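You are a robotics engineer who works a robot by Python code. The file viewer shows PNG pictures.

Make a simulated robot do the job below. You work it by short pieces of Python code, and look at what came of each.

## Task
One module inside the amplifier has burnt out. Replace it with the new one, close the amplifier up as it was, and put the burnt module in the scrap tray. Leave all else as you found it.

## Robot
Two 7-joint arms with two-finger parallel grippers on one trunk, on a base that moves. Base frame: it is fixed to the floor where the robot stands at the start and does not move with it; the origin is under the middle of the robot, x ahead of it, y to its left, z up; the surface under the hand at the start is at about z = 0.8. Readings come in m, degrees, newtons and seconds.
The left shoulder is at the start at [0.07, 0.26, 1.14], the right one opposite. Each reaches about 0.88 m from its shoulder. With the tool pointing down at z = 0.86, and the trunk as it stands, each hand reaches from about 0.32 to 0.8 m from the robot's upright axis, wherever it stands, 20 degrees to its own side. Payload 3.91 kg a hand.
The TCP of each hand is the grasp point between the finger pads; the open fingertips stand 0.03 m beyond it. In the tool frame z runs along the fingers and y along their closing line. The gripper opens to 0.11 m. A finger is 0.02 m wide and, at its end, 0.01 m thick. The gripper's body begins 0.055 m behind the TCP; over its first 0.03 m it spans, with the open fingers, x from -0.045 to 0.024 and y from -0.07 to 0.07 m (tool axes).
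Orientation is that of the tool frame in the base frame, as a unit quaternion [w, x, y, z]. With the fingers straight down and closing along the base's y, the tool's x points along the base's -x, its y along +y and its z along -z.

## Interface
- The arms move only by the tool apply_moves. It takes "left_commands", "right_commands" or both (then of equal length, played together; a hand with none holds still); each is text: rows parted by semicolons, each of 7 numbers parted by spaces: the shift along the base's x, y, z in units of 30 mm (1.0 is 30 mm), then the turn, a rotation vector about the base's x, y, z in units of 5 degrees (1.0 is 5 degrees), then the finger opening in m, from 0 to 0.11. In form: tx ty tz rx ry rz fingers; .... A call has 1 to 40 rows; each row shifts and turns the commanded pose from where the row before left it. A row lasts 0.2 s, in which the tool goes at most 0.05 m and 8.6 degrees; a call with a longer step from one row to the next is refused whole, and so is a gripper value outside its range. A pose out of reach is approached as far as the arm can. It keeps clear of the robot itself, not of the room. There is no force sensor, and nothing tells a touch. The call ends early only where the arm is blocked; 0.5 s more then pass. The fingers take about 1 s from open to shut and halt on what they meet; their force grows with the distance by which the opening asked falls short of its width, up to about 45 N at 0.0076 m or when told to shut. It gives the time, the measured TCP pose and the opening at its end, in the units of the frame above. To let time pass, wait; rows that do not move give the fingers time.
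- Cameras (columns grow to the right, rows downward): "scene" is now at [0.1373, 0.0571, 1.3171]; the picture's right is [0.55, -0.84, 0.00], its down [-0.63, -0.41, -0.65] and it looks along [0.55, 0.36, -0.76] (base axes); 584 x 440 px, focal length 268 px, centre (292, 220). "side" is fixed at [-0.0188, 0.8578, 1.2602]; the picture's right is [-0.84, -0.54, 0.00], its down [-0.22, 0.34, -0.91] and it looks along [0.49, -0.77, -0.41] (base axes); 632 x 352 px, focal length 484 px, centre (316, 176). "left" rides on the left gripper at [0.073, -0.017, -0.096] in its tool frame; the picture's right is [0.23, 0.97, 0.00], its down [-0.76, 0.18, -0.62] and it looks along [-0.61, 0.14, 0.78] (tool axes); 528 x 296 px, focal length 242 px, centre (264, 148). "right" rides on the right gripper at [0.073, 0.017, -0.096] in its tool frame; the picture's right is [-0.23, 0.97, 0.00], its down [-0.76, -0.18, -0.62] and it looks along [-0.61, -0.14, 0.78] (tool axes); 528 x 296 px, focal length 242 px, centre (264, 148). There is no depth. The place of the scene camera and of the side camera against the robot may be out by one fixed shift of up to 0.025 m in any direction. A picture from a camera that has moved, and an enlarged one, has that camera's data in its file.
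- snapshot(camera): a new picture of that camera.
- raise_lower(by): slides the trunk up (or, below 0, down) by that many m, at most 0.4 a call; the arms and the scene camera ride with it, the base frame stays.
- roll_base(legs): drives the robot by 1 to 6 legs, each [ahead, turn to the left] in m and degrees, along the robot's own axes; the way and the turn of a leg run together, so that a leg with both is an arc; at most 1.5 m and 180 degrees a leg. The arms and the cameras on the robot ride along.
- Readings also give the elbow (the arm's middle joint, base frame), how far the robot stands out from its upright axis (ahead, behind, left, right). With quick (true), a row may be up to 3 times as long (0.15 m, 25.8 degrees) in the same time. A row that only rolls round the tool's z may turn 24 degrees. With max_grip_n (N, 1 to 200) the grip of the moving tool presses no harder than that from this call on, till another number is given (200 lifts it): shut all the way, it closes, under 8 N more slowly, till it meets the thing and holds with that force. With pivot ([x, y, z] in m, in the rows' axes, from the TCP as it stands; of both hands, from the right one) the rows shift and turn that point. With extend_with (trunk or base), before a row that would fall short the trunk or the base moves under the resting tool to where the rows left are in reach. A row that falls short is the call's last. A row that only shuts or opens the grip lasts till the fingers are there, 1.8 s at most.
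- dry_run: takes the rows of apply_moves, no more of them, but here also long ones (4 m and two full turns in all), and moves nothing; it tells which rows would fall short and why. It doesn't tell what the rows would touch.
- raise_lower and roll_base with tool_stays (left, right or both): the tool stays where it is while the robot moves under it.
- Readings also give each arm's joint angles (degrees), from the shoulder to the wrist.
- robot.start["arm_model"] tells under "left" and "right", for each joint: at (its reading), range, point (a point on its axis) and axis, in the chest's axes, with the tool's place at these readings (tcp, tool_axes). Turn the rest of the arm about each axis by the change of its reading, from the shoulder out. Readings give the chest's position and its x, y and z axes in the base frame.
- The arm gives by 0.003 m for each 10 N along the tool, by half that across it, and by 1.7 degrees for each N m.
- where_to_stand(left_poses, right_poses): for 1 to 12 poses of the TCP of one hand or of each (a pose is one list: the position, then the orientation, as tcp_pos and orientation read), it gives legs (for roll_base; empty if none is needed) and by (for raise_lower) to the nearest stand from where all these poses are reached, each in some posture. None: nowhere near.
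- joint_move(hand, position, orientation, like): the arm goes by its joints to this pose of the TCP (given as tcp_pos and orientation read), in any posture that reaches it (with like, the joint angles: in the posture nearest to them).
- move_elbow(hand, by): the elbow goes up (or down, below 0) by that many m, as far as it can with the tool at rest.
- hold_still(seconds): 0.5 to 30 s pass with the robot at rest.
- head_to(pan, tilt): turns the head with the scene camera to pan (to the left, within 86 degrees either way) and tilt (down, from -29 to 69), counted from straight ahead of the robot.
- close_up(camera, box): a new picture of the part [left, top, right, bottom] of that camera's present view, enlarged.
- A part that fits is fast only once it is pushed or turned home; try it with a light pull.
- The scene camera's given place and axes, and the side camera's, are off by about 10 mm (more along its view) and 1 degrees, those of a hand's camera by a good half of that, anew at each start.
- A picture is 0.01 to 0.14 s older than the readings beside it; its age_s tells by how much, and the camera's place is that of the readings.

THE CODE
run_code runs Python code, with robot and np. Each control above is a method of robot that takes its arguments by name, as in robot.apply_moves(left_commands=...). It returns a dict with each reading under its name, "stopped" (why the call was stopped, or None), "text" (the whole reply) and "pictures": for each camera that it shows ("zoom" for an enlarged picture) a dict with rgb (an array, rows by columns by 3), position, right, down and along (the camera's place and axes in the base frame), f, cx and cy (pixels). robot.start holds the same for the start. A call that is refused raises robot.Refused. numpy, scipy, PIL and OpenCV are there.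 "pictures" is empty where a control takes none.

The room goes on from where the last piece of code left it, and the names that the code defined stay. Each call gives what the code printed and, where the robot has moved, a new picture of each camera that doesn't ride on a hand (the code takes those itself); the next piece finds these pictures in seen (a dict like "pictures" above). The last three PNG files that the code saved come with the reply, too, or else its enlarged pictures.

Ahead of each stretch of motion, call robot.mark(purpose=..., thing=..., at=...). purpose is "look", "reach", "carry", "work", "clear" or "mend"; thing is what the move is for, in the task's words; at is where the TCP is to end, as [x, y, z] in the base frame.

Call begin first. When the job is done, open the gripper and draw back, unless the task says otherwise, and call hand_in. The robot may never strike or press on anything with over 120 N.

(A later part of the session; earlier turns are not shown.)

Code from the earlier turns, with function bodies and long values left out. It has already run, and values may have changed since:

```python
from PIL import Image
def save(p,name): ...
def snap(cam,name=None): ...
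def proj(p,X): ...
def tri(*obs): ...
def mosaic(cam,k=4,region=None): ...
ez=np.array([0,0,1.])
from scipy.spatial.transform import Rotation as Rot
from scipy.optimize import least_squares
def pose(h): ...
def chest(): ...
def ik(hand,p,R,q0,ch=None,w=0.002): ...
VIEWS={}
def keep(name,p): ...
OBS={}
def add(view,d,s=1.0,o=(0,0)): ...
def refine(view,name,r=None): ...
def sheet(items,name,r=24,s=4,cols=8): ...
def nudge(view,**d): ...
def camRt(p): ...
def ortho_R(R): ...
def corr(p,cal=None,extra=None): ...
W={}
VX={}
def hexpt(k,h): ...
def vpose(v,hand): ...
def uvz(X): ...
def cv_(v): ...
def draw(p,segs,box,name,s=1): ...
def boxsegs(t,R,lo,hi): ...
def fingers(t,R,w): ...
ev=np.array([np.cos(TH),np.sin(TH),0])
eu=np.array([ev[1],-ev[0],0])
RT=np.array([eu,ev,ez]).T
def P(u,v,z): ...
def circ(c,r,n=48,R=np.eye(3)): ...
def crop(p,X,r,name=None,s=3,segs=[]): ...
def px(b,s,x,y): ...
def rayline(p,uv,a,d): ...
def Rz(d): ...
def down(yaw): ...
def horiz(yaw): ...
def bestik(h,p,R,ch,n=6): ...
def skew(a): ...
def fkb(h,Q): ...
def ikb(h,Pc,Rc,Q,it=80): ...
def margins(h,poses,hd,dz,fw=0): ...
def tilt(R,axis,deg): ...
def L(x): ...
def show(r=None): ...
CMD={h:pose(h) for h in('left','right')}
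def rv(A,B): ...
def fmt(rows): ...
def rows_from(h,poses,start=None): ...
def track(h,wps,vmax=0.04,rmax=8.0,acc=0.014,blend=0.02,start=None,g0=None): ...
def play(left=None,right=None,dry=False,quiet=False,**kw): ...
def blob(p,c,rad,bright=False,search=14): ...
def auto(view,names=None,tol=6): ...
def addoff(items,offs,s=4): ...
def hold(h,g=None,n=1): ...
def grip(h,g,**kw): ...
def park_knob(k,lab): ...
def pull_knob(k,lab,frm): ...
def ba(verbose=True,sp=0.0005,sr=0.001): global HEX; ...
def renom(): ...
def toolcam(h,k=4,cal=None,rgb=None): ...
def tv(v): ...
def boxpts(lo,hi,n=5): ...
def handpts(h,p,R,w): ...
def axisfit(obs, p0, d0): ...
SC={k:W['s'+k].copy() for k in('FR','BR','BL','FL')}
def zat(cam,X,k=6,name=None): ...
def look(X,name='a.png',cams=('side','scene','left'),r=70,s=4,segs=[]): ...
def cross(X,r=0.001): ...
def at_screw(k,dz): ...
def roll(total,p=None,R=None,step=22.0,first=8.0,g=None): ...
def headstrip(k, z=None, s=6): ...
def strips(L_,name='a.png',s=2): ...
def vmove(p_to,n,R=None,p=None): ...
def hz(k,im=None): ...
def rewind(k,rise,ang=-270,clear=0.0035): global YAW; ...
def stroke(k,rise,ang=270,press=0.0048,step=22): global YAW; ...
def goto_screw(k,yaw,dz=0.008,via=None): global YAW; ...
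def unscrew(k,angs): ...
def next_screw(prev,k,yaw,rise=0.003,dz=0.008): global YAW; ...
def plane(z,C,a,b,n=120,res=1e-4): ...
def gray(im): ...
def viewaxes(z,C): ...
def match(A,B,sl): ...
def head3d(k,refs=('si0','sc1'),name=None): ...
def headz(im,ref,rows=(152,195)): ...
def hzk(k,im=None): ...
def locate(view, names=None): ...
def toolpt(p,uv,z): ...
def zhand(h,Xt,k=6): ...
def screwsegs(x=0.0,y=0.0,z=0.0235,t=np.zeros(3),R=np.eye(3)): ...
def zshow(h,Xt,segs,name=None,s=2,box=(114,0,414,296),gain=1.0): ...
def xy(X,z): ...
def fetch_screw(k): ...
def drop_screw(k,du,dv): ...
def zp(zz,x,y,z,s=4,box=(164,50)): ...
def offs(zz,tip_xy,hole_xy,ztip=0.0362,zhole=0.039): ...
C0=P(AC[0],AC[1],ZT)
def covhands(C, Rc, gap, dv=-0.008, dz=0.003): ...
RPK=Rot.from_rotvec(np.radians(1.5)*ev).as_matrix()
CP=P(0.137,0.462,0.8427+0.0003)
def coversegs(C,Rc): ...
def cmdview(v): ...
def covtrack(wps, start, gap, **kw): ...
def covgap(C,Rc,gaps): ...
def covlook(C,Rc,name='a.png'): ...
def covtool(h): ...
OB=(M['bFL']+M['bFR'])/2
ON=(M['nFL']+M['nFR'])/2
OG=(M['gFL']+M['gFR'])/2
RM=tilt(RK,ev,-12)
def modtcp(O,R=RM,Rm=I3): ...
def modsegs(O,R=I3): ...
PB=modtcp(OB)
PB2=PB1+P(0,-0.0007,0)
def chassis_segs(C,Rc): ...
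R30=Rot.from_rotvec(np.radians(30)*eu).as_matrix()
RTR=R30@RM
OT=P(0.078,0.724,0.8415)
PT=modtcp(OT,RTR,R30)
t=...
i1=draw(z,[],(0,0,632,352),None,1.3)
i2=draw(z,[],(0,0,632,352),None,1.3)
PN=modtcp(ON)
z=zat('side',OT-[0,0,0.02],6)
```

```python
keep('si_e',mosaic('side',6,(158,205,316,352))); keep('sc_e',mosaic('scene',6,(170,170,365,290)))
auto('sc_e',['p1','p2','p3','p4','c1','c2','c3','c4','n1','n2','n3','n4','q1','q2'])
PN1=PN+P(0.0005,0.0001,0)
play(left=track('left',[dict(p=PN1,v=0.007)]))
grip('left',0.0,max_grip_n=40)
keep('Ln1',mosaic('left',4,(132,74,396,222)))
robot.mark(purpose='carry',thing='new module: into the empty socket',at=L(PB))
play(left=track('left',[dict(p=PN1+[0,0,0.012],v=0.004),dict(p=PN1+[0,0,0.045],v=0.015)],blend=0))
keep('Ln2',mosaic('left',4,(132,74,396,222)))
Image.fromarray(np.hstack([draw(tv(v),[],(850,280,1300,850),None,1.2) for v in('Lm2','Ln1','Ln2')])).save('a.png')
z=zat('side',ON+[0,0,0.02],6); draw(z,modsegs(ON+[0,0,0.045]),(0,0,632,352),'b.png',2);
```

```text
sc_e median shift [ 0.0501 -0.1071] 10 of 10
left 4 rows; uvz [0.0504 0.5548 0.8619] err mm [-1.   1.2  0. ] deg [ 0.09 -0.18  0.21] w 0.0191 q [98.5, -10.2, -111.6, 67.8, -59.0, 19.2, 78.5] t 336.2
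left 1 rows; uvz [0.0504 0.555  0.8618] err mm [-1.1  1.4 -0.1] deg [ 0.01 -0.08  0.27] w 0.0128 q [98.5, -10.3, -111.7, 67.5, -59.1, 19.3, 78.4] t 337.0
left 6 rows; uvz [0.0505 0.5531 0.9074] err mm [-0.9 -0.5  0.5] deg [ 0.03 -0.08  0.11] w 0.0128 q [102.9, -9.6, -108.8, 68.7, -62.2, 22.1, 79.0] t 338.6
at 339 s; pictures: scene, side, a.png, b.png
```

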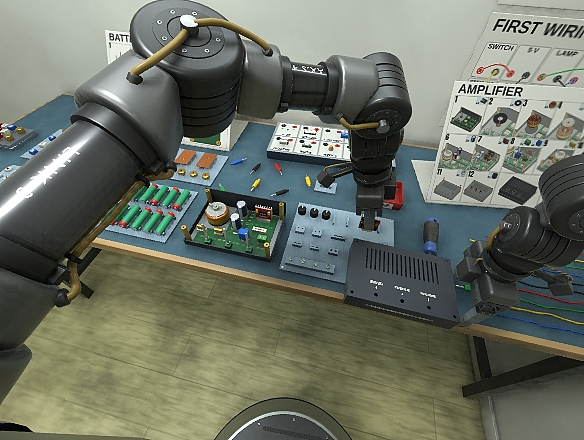

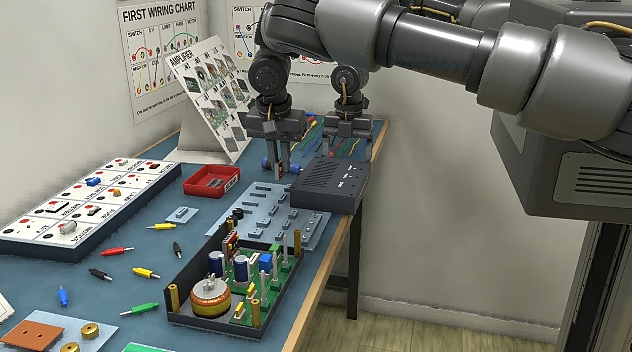

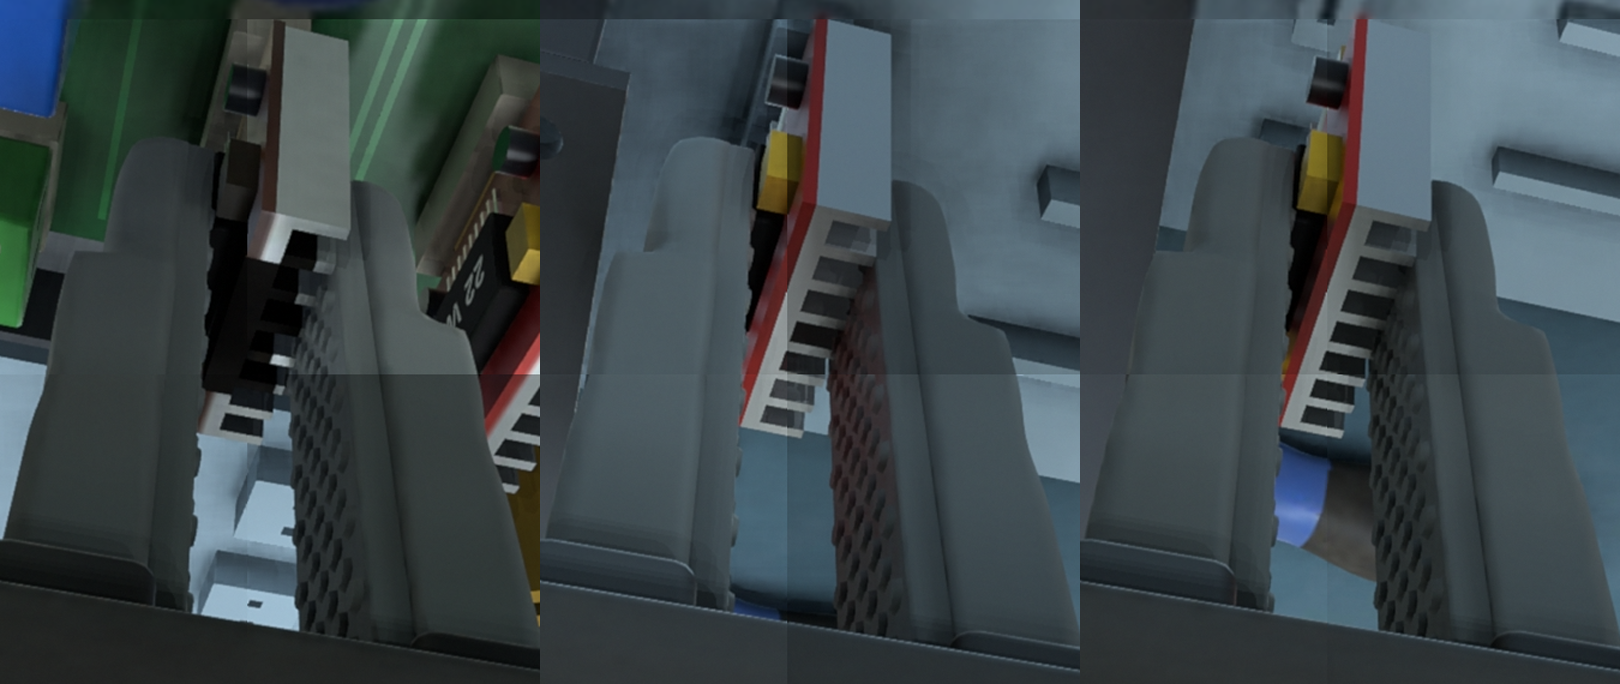

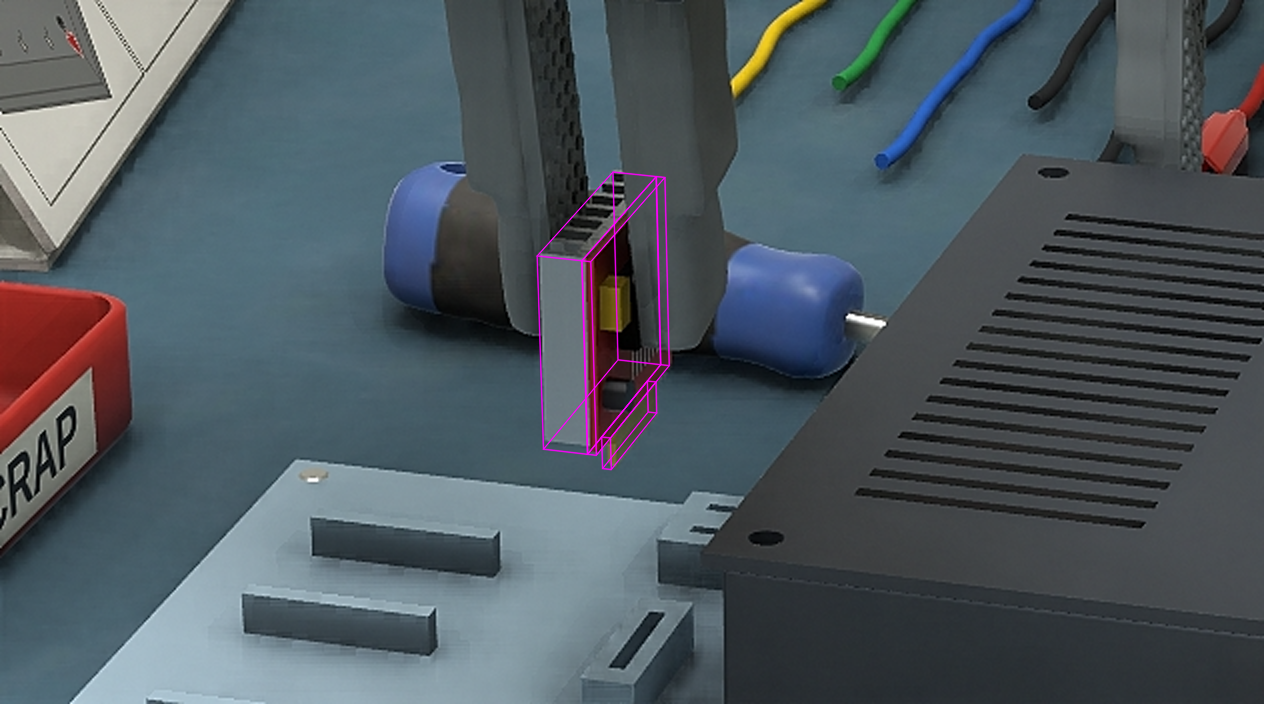

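```python
CH={}
for k in SC: CH['post'+k]=xy(SC[k],0.8625)
for i,nm in zip((-1,0,1),('B','T','V')): CH['shaft'+nm]=C0+P(i*.05,-.055,0.0135)
CH['nut']=C0+P(-0.0625,0.016,-0.005); CH['term']=P(-0.174,0.488,0.8373); CH['gmod']=OG+P(0.02,0.004,0)
def shift3d(X,pairs,n=90,m=45,X1=None):
    Aq=[];bq=[];cs=[]; X1=X if X1 is None else X1
    for z0,z1 in pairs:
        a,b=viewaxes(z1,X1); d,c=match(plane(z0,X,a,b,n),plane(z1,X1,a,b,n),(slice(n-m,n+m+1),slice(n-m,n+m+1))); Aq+=[a,b]; bq+=list(d); cs.append(round(float(c),2))
    return np.array(Aq),np.array(bq),cs
def chassis_fit(sv,cv,names=None,guess=None):
    pairs=[(cv_('si_in'),cv_(sv) if isinstance(sv,str) else sv),(cv_('sc_in'),cv_(cv) if isinstance(cv,str) else cv)]; A_=[];b_=[]
    g=np.zeros(3) if guess is None else guess
    for k in names or CH:
        X=CH[k]; r=X-C0; Jm=np.array([eu,ev,np.cross(ez,r)]).T; X1=X+Jm@g
        Aq,bq,cs=shift3d(X,pairs,X1=X1); x=np.linalg.lstsq(Aq,bq,rcond=None)[0]; print(k,np.round(uvz(x+X1-X)*1000,2),cs)
        for i,c in enumerate(cs):
            if c>0.8: A_+=list(Aq[2*i:2*i+2]@Jm); b_+=list(bq[2*i:2*i+2])
    x=np.linalg.lstsq(np.array(A_),np.array(b_),rcond=None)[0]; print('fit',(x+g)[:2]*1000,np.degrees((x+g)[2]),'res',np.round((np.array(A_)@x-b_)*1000,2)); return x+g
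for v in('sc_in','sc_e'):
    lite={a:b for a,b in VIEWS[v].items() if a not in('rgb','state')}
    f=lambda x: np.r_[np.concatenate([(proj(corr(lite,None,x),W[k])-uv)/0.5 for k,uv in OBS[v].items()]),x[:3]/0.0005,x[3:]/0.001]
    VX[v]=least_squares(f,np.zeros(6),x_scale=1e-3,loss='soft_l1').x
CF=chassis_fit('si_e','sc_e')
RC=Rz(np.degrees(CF[2])); C1=C0+P(CF[0],CF[1],0)
def onch(X): return C1+RC@(X-C0)
OS=onch(OB); print(uvz(OS))
def slotsegs(O,R): return boxsegs(O,R@RT,(-.0113,-0.0003,-.036),(.0113,.0019,-.036))
i1,b1=crop(cv_('si_e'),OS-[0,0,0.036],(70,70),None,5,slotsegs(OS,RC)); i2,b2=crop(cv_('sc_e'),OS-[0,0,0.036],(70,70),None,5,slotsegs(OS,RC))
Image.fromarray(np.hstack([i1,i2])).save('a.png')
```

```text
postFR [ 2.57  0.05 -0.07] [0.93, 0.98]
postBR [ 2.46  0.04 -0.02] [0.97, 0.98]
postBL [ 2.4  -0.2  -0.02] [0.99, 0.96]
postFL [ 2.56 -0.22 -0.02] [0.99, 0.99]
shaftB [ 2.53 -0.11 -0.08] [0.98, 0.98]
shaftT [ 2.49 -0.05 -0.08] [0.97, 0.95]
shaftV [ 2.49  0.01 -0.13] [0.89, 0.98]
nut [ 2.45 -0.13 -0.13] [0.98, 0.98]
term [ 2.52 -0.03  0.05] [0.92, 0.95]
gmod [ 2.44 -0.04  0.01] [0.97, 0.98]
fit [ 2.471 -0.096] 0.06198310935454627 res [ 0.05  0.02 -0.04  0.04 -0.04  0.04 -0.08 -0.07  0.03 -0.03  0.02  0.05
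 -0.   -0.01  0.03  0.07  0.1   0.01  0.02  0.09  0.08  0.06  0.02  0.03
  0.06  0.12  0.01  0.03  0.04  0.09 -0.01  0.08 -0.01 -0.05 -0.    0.
 -0.03 -0.01 -0.01  0.01]
[-0.1888  0.5202  0.8565]
at 339 s; pictures: a.png
```

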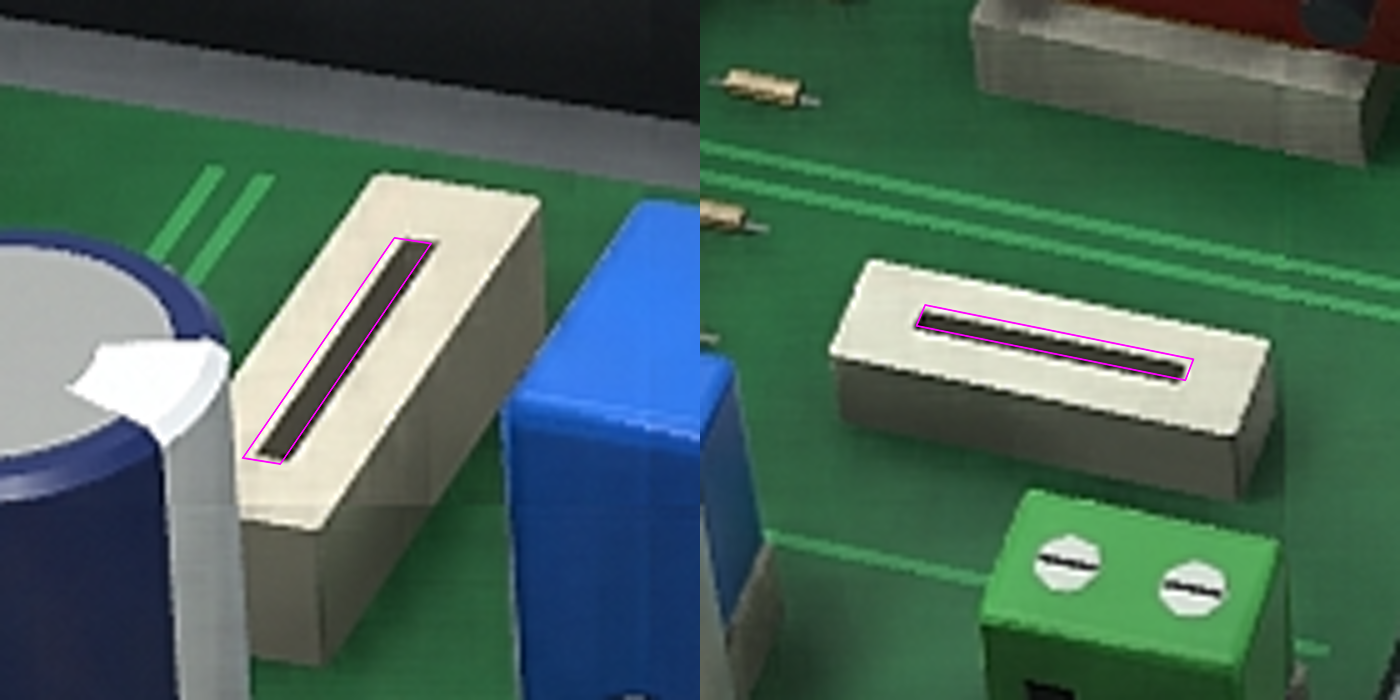

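```python
PS=modtcp(OS)+P(0.0005,-0.0006,0)
robot.mark(purpose='carry',thing='new module: into the empty socket',at=L(PS))
play(left=track('left',[dict(p=xy(PN1,0.945)),dict(p=xy(PS,0.945)),dict(p=PS+[0,0,0.022]),dict(p=PS+[0,0,0.009],v=0.005)],blend=0.016))
XS=OS+P(0,0.0004,-0.036)
def slotlook(name='a.png'):
    zs=zat('side',XS); zc=zat('scene',XS)
    i1,b1=crop(zs,XS+[0,0,0.003],(70,70),None,6); i2,b2=crop(zc,XS+[0,0,0.003],(55,55),None,840/110)
    Image.fromarray(np.hstack([i1,i2])).save(name); return (zs,b1,6),(zc,b2,840/110)
VS,VC=slotlook()
```

```text
left 14 rows; uvz [-0.1953  0.5236  0.877 ] err mm [-0.7  1.4  0.1] deg [ 0.01 -0.24  0.11] w 0.0128 q [102.5, 26.3, -112.3, 99.1, -60.3, 12.9, 69.8] t 341.8
at 342 s; pictures: scene, side, a.png
```

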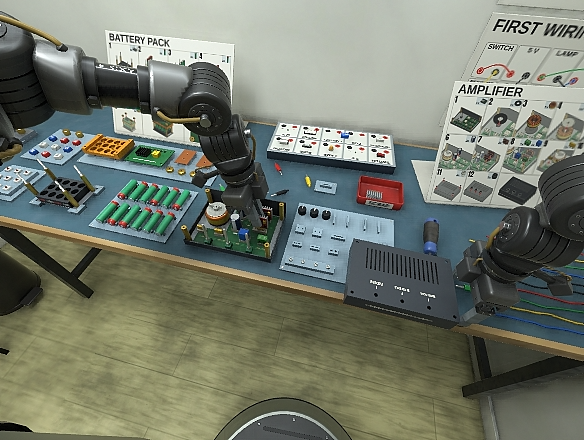

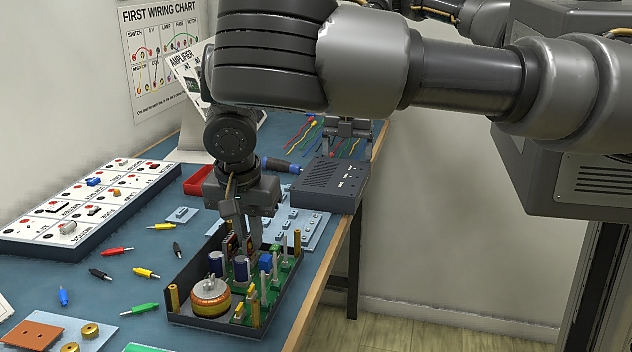

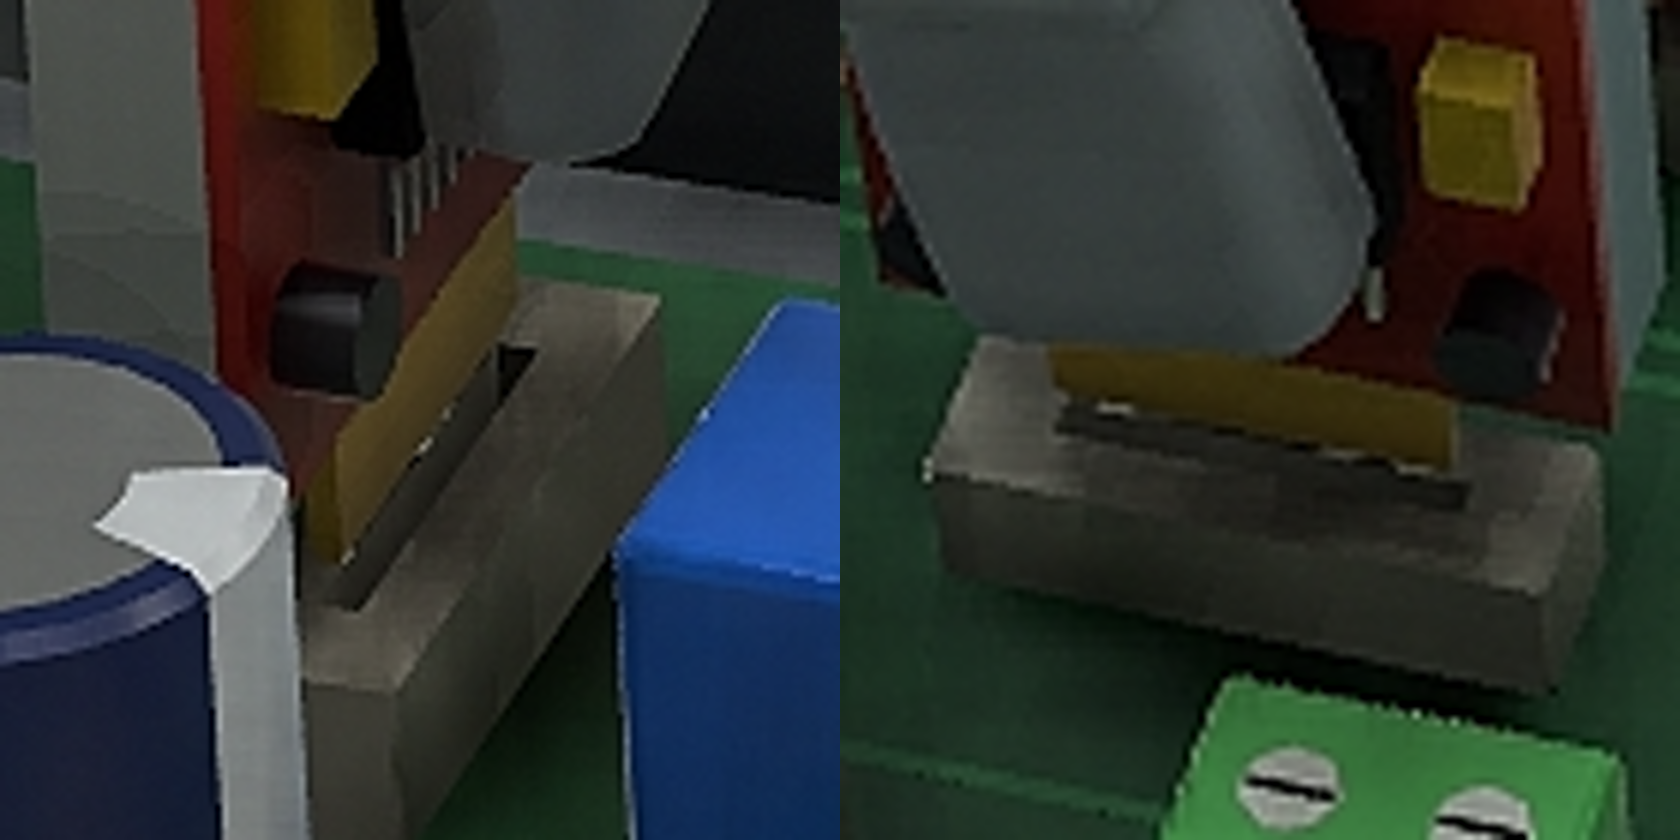

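```python
def t2(a,b): return tri((VS[0],*px(VS[1],VS[2],*a)),(VC[0],*px(VC[1],VC[2],b[0]-840,b[1])))
tl_,e1=t2((339,565),(1057,393)); tr_,e2=t2((518,305),(1452,473)); sl_,e3=t2((357,610),(1055,432)); sr_,e4=t2((537,348),(1464,511))
for x,e in((tl_,e1),(tr_,e2),(sl_,e3),(sr_,e4)): print(np.round(uvz(x)*1000,2),e)
print(uvz((sl_+sr_-tl_-tr_)/2)*1000)
def bright(z,g=2.0):
    q=dict(z); q['rgb']=np.clip(255*(z['rgb']/255.*g)**0.8,0,255).astype(np.uint8); return q
i1,b1=crop(bright(VS[0]),XS+[0,0,0.002],(36,42),None,12); i2,b2=crop(bright(VC[0]),XS+[0,0,0.002],(36,42),None,12)
Image.fromarray(np.hstack([i1,i2])).save('a.png')
zz,_=zshow('left',RM.T@(XS+P(-0.011,0,0)-CMD['left'][0]),[],'b.png',3,gain=1.8)
```

```text
[-200.04  520.21  823.08] [0.0, 0.0]
[-178.26  519.99  823.43] [0.0001, 0.0001]
[-200.08  519.41  820.78] [0.0001, 0.0001]
[-177.64  519.5   820.83] [0.0, 0.0]
[ 0.2891 -0.6492 -2.4455]
at 342 s; pictures: a.png, b.png
```

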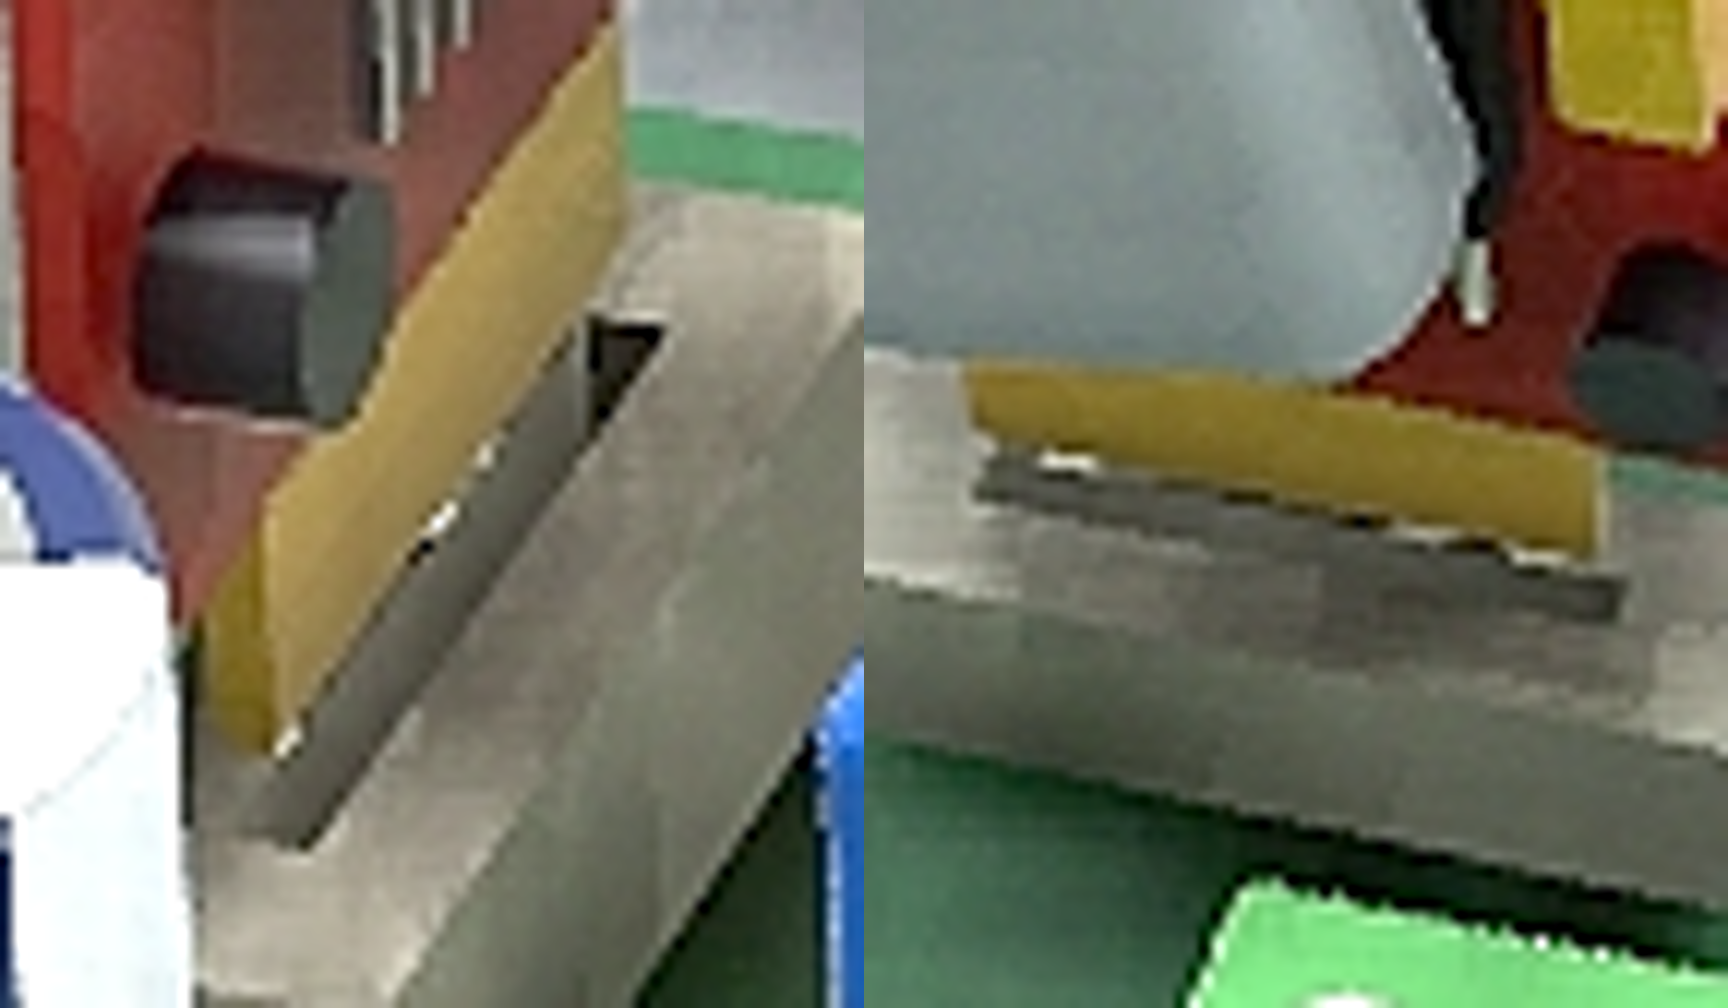

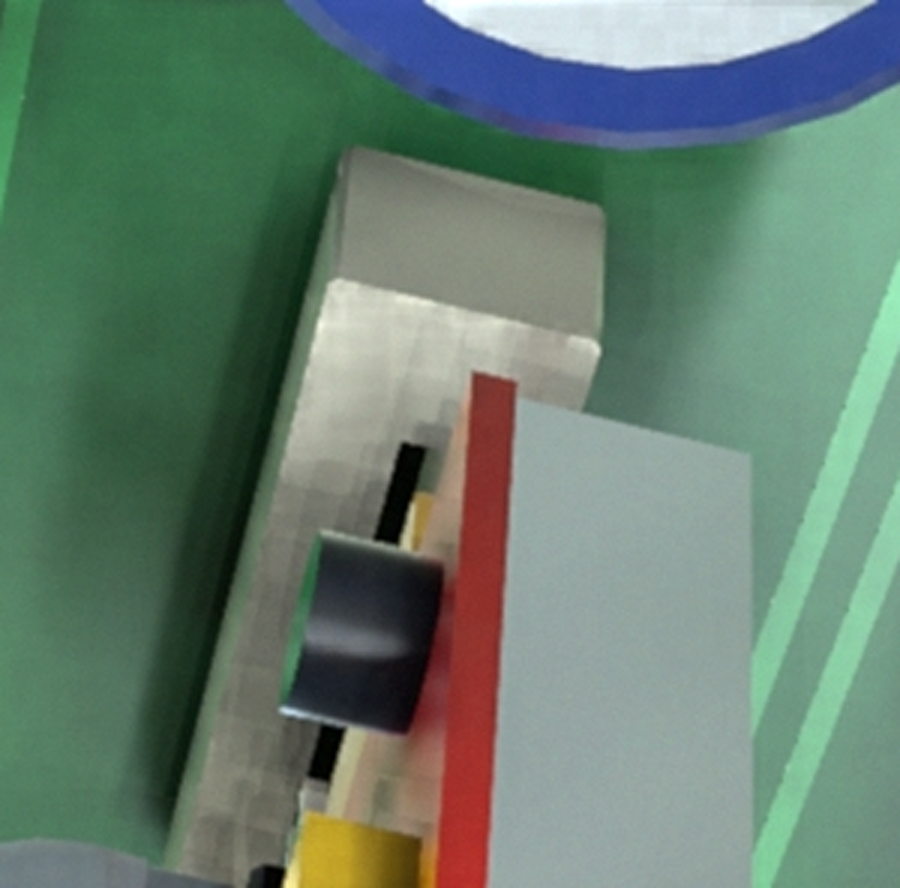

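```python
PS1=PS+P(0.00025,-0.0005,0)
robot.mark(purpose='work',thing='new module: press it home in its socket',at=L(PS1))
play(left=[(PS1+[0,0,z],RM,0.0) for z in(0.0082,0.0073,0.0062,0.005,0.004)])
zs=bright(zat('side',XS)); zc=bright(zat('scene',XS))
i1,b1=crop(zs,XS+[0,0,0.002],(45,45),None,9); i2,b2=crop(zc,XS+[0,0,0.002],(45,45),None,9)
Image.fromarray(np.hstack([i1,i2])).save('a.png')
zz,_=zshow('left',RM.T@(XS+P(-0.011,0,0)-CMD['left'][0]),[],'b.png',2,gain=1.8)
```

```text
left 5 rows; uvz [-0.1951  0.5216  0.8743] err mm [-0.8 -0.1  2.4] deg [ 0.01 -0.24  0.11] w 0.0128 q [102.1, 26.3, -112.3, 99.0, -60.1, 12.5, 69.7] t 343.0
at 343 s; pictures: scene, side, a.png, b.png
```

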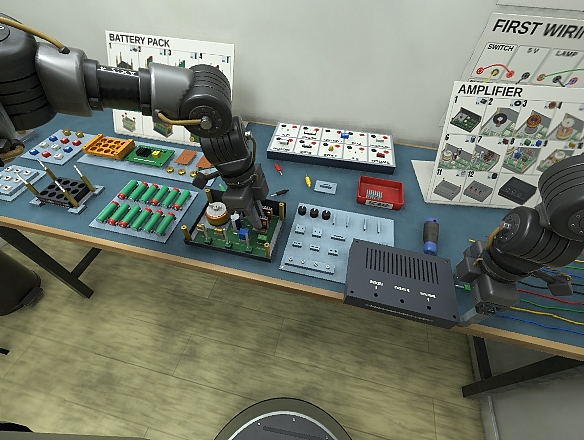

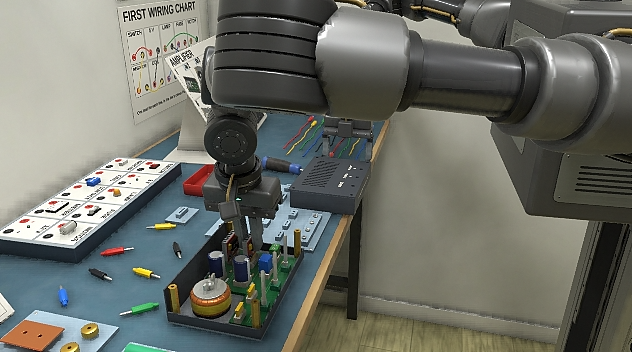

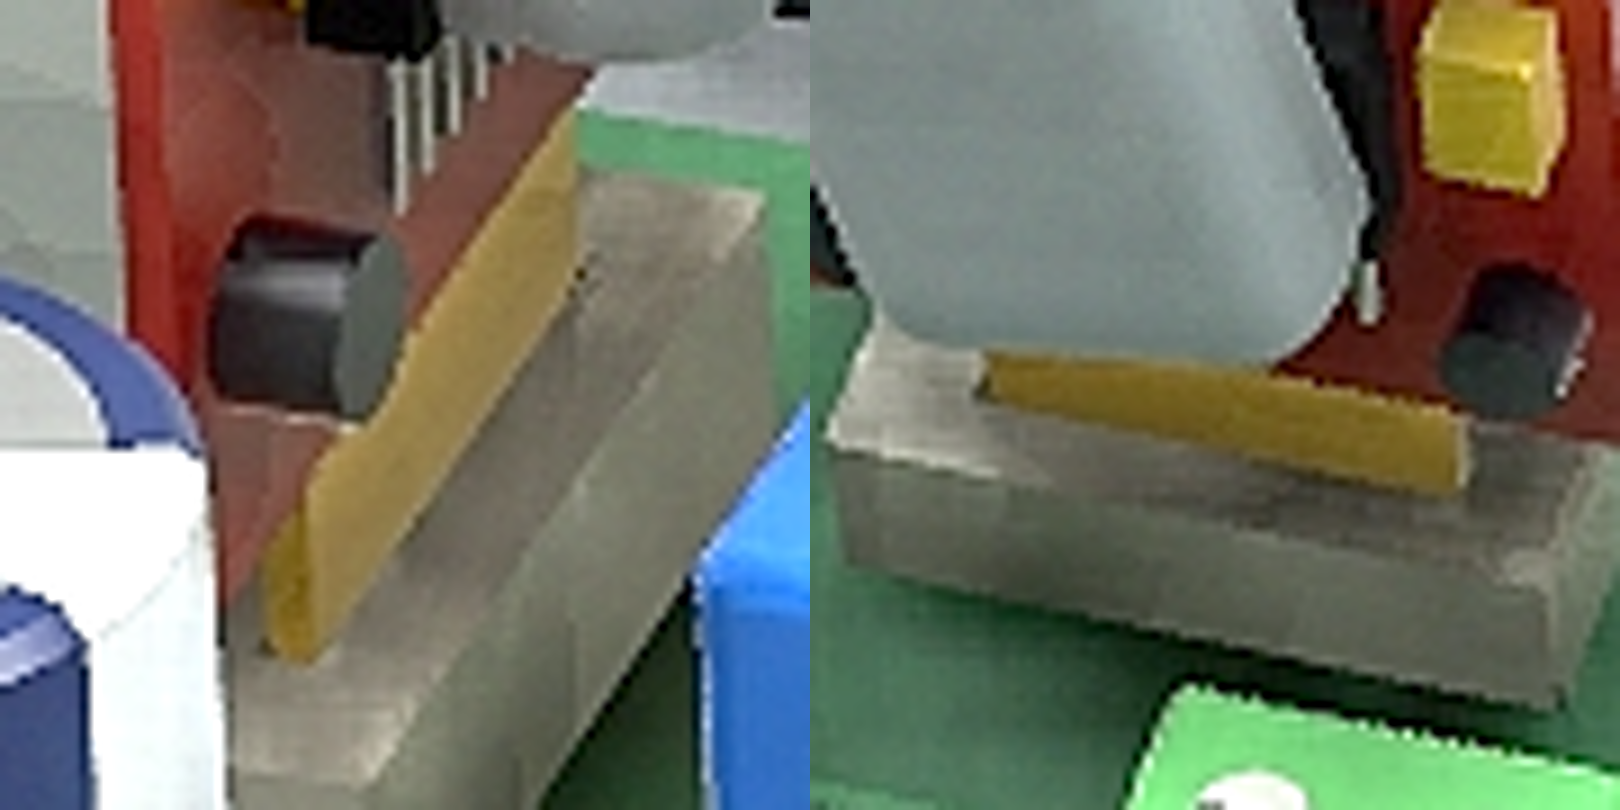

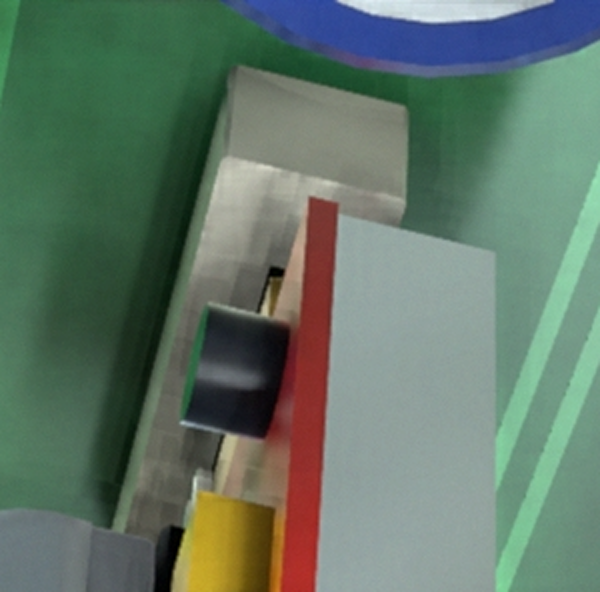

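```python
PS2=PS1+P(-0.00035,-0.0001,0)
play(left=[(PS1+[0,0,0.0066],RM,0.0),(PS2+[0,0,0.0068],RM,0.0)]+[(PS2+[0,0,z],RM,0.0) for z in(0.0062,0.005,0.004,0.003)])
def slotlook2():
    zs=bright(zat('side',XS)); zc=bright(zat('scene',XS))
    i1,b1=crop(zs,XS+[0,0,0.002],(45,45),None,6); i2,b2=crop(zc,XS+[0,0,0.002],(45,45),None,6)
    zz,i3=zshow('left',RM.T@(XS+P(-0.011,0,0)-CMD['left'][0]),[],None,3,box=(174,58,354,238),gain=1.8)
    Image.fromarray(np.hstack([i1,i2,i3])).save('a.png')
slotlook2()
```

```text
left 6 rows; uvz [-0.1955  0.5216  0.874 ] err mm [-0.8  0.   3.1] deg [ 0.09 -0.18  0.21] w 0.0128 q [102.0, 26.3, -112.2, 99.0, -60.2, 12.4, 69.6] t 344.5
at 345 s; pictures: scene, side, a.png
```

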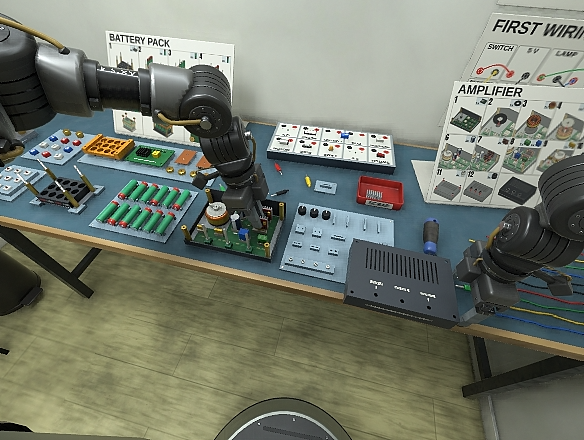

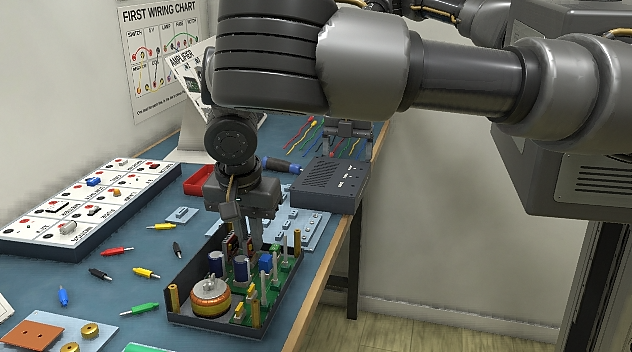

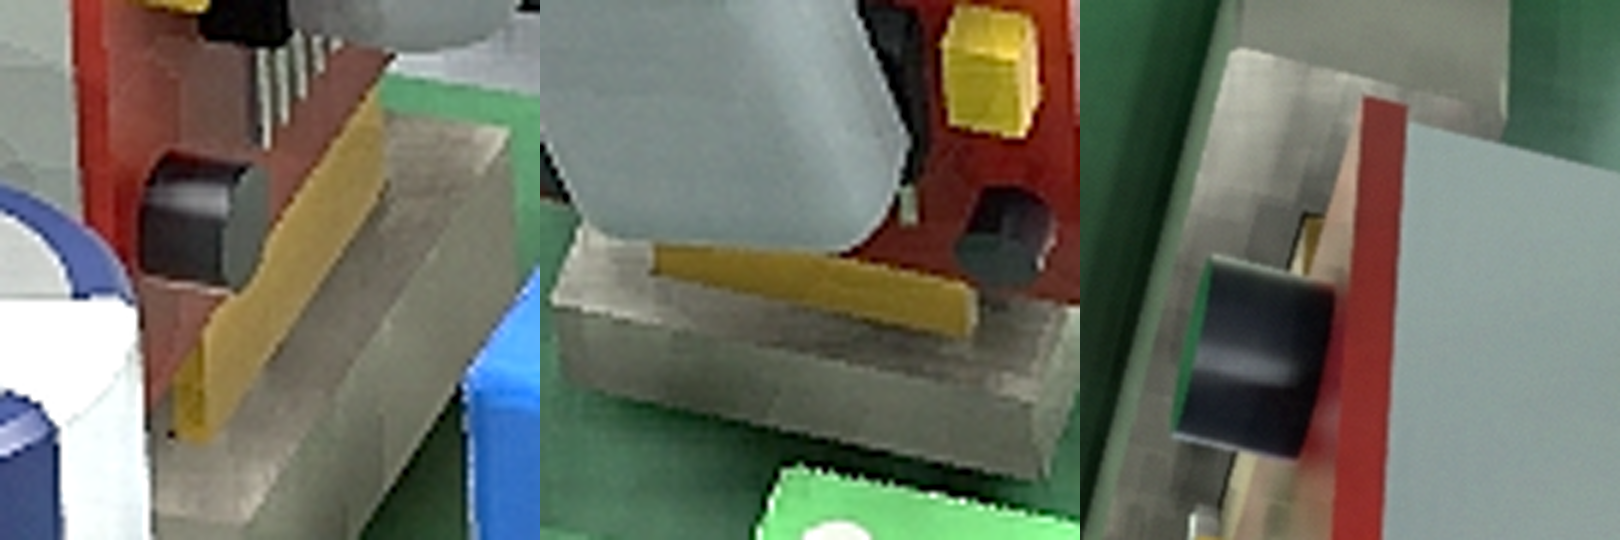

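```python
play(left=[(PS2+[0,0,z],RM,0.0) for z in(0.002,0.001,0.0,-0.001,-0.002,-0.003,-0.004,-0.004)])
slotlook2()
```

```text
left 8 rows; uvz [-0.1953  0.5214  0.8711] err mm [-0.7 -0.2  7.2] deg [ 0.23 -0.35  0.13] w 0.0128 q [101.7, 26.5, -112.2, 98.9, -59.9, 12.2, 69.3] t 346.3
at 346 s; pictures: scene, side, a.png
```

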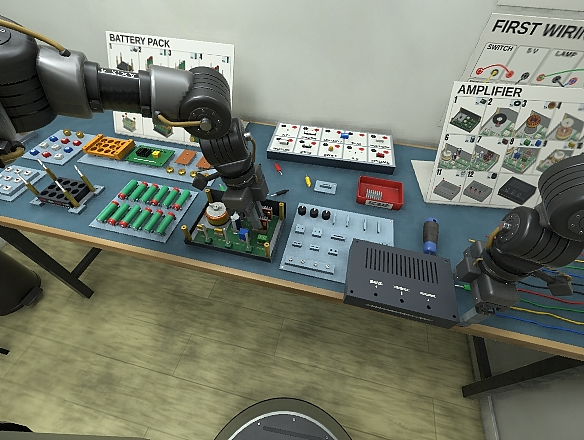

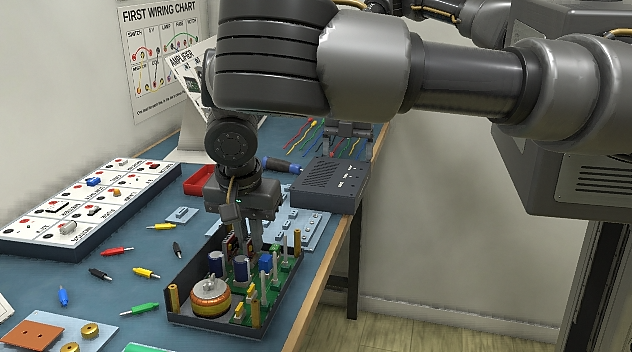

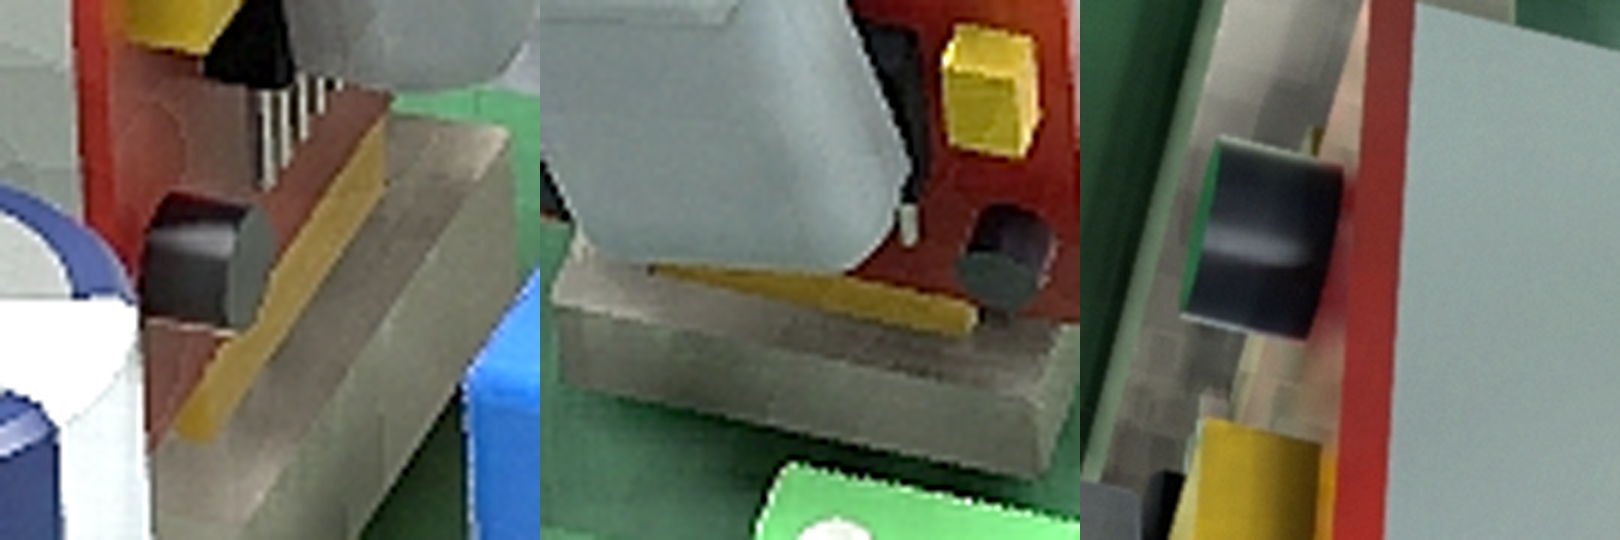

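```python
play(left=[(PS2+[0,0,z],RM,0.0) for z in(-0.005,-0.006,-0.007,-0.008,-0.009,-0.009)],max_grip_n=200)
slotlook2()
z=zat('side',OS-[0,0,0.018]); draw(bright(z,1.5),modsegs(OS,RC),(150,0,500,352),'b.png',3);
```

```text
left 6 rows; uvz [-0.1963  0.5227  0.8673] err mm [-1.6  1.1  8.4] deg [ 0.19 -0.1   0.12] w 0.0128 q [101.3, 26.3, -112.3, 98.6, -59.9, 11.9, 69.2] t 347.6
at 348 s; pictures: scene, side, a.png, b.png
```

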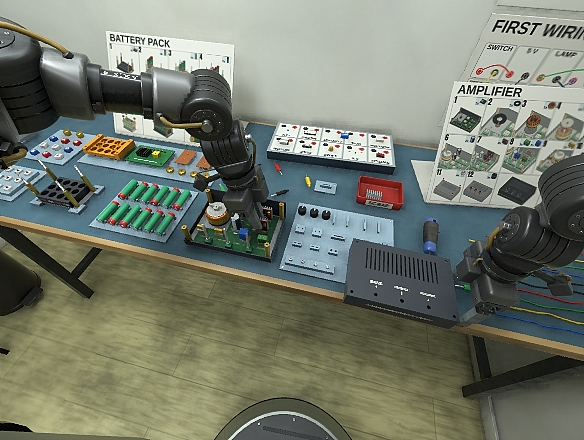

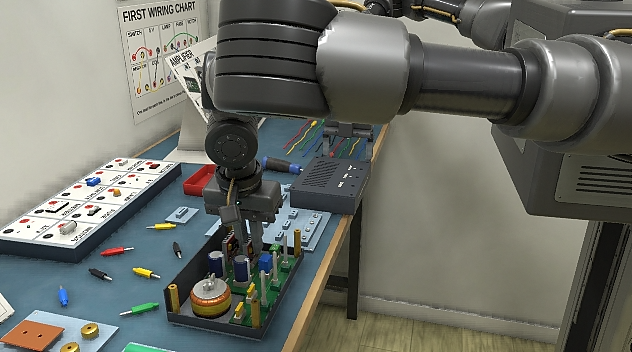

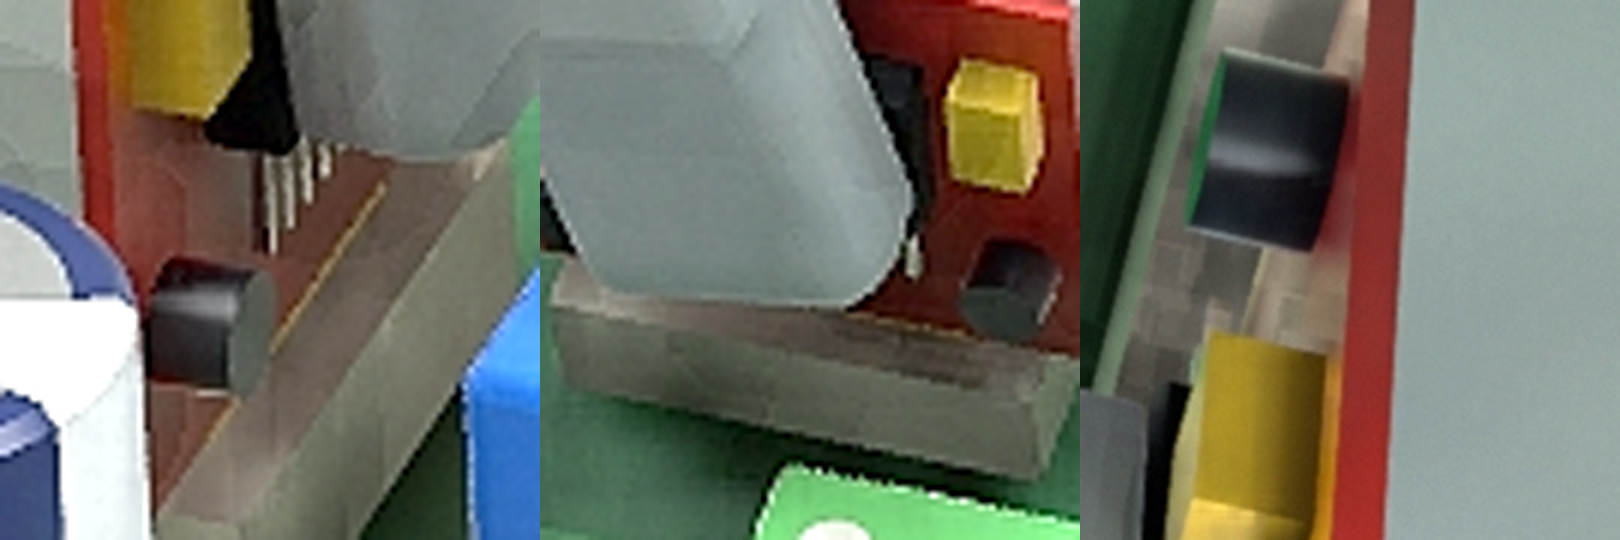

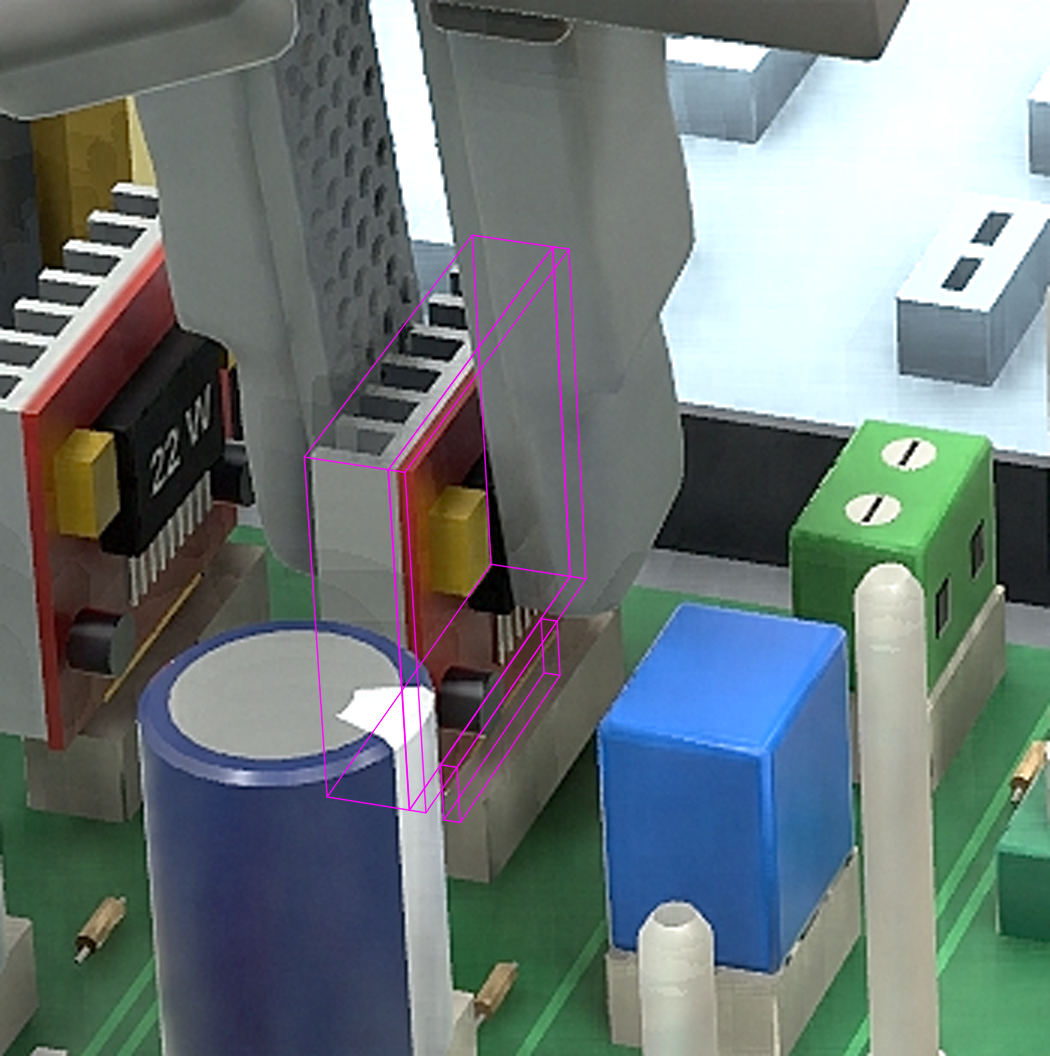

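```python
robot.mark(purpose='work',thing='new module: check it with a light pull',at=L(PS2))
play(left=[(PS2+[0,0,z],RM,0.0) for z in(-0.006,-0.003,-0.001,0.0003,0.0011,0.0011)])
slotlook2()
```

```text
left 6 rows; uvz [-0.1963  0.5228  0.8673] err mm [-1.7  1.3 -1.7] deg [-0.01 -0.23  0.26] w 0.0128 q [101.3, 26.4, -112.1, 98.9, -60.1, 11.9, 69.4] t 348.9
at 349 s; pictures: scene, side, a.png
```

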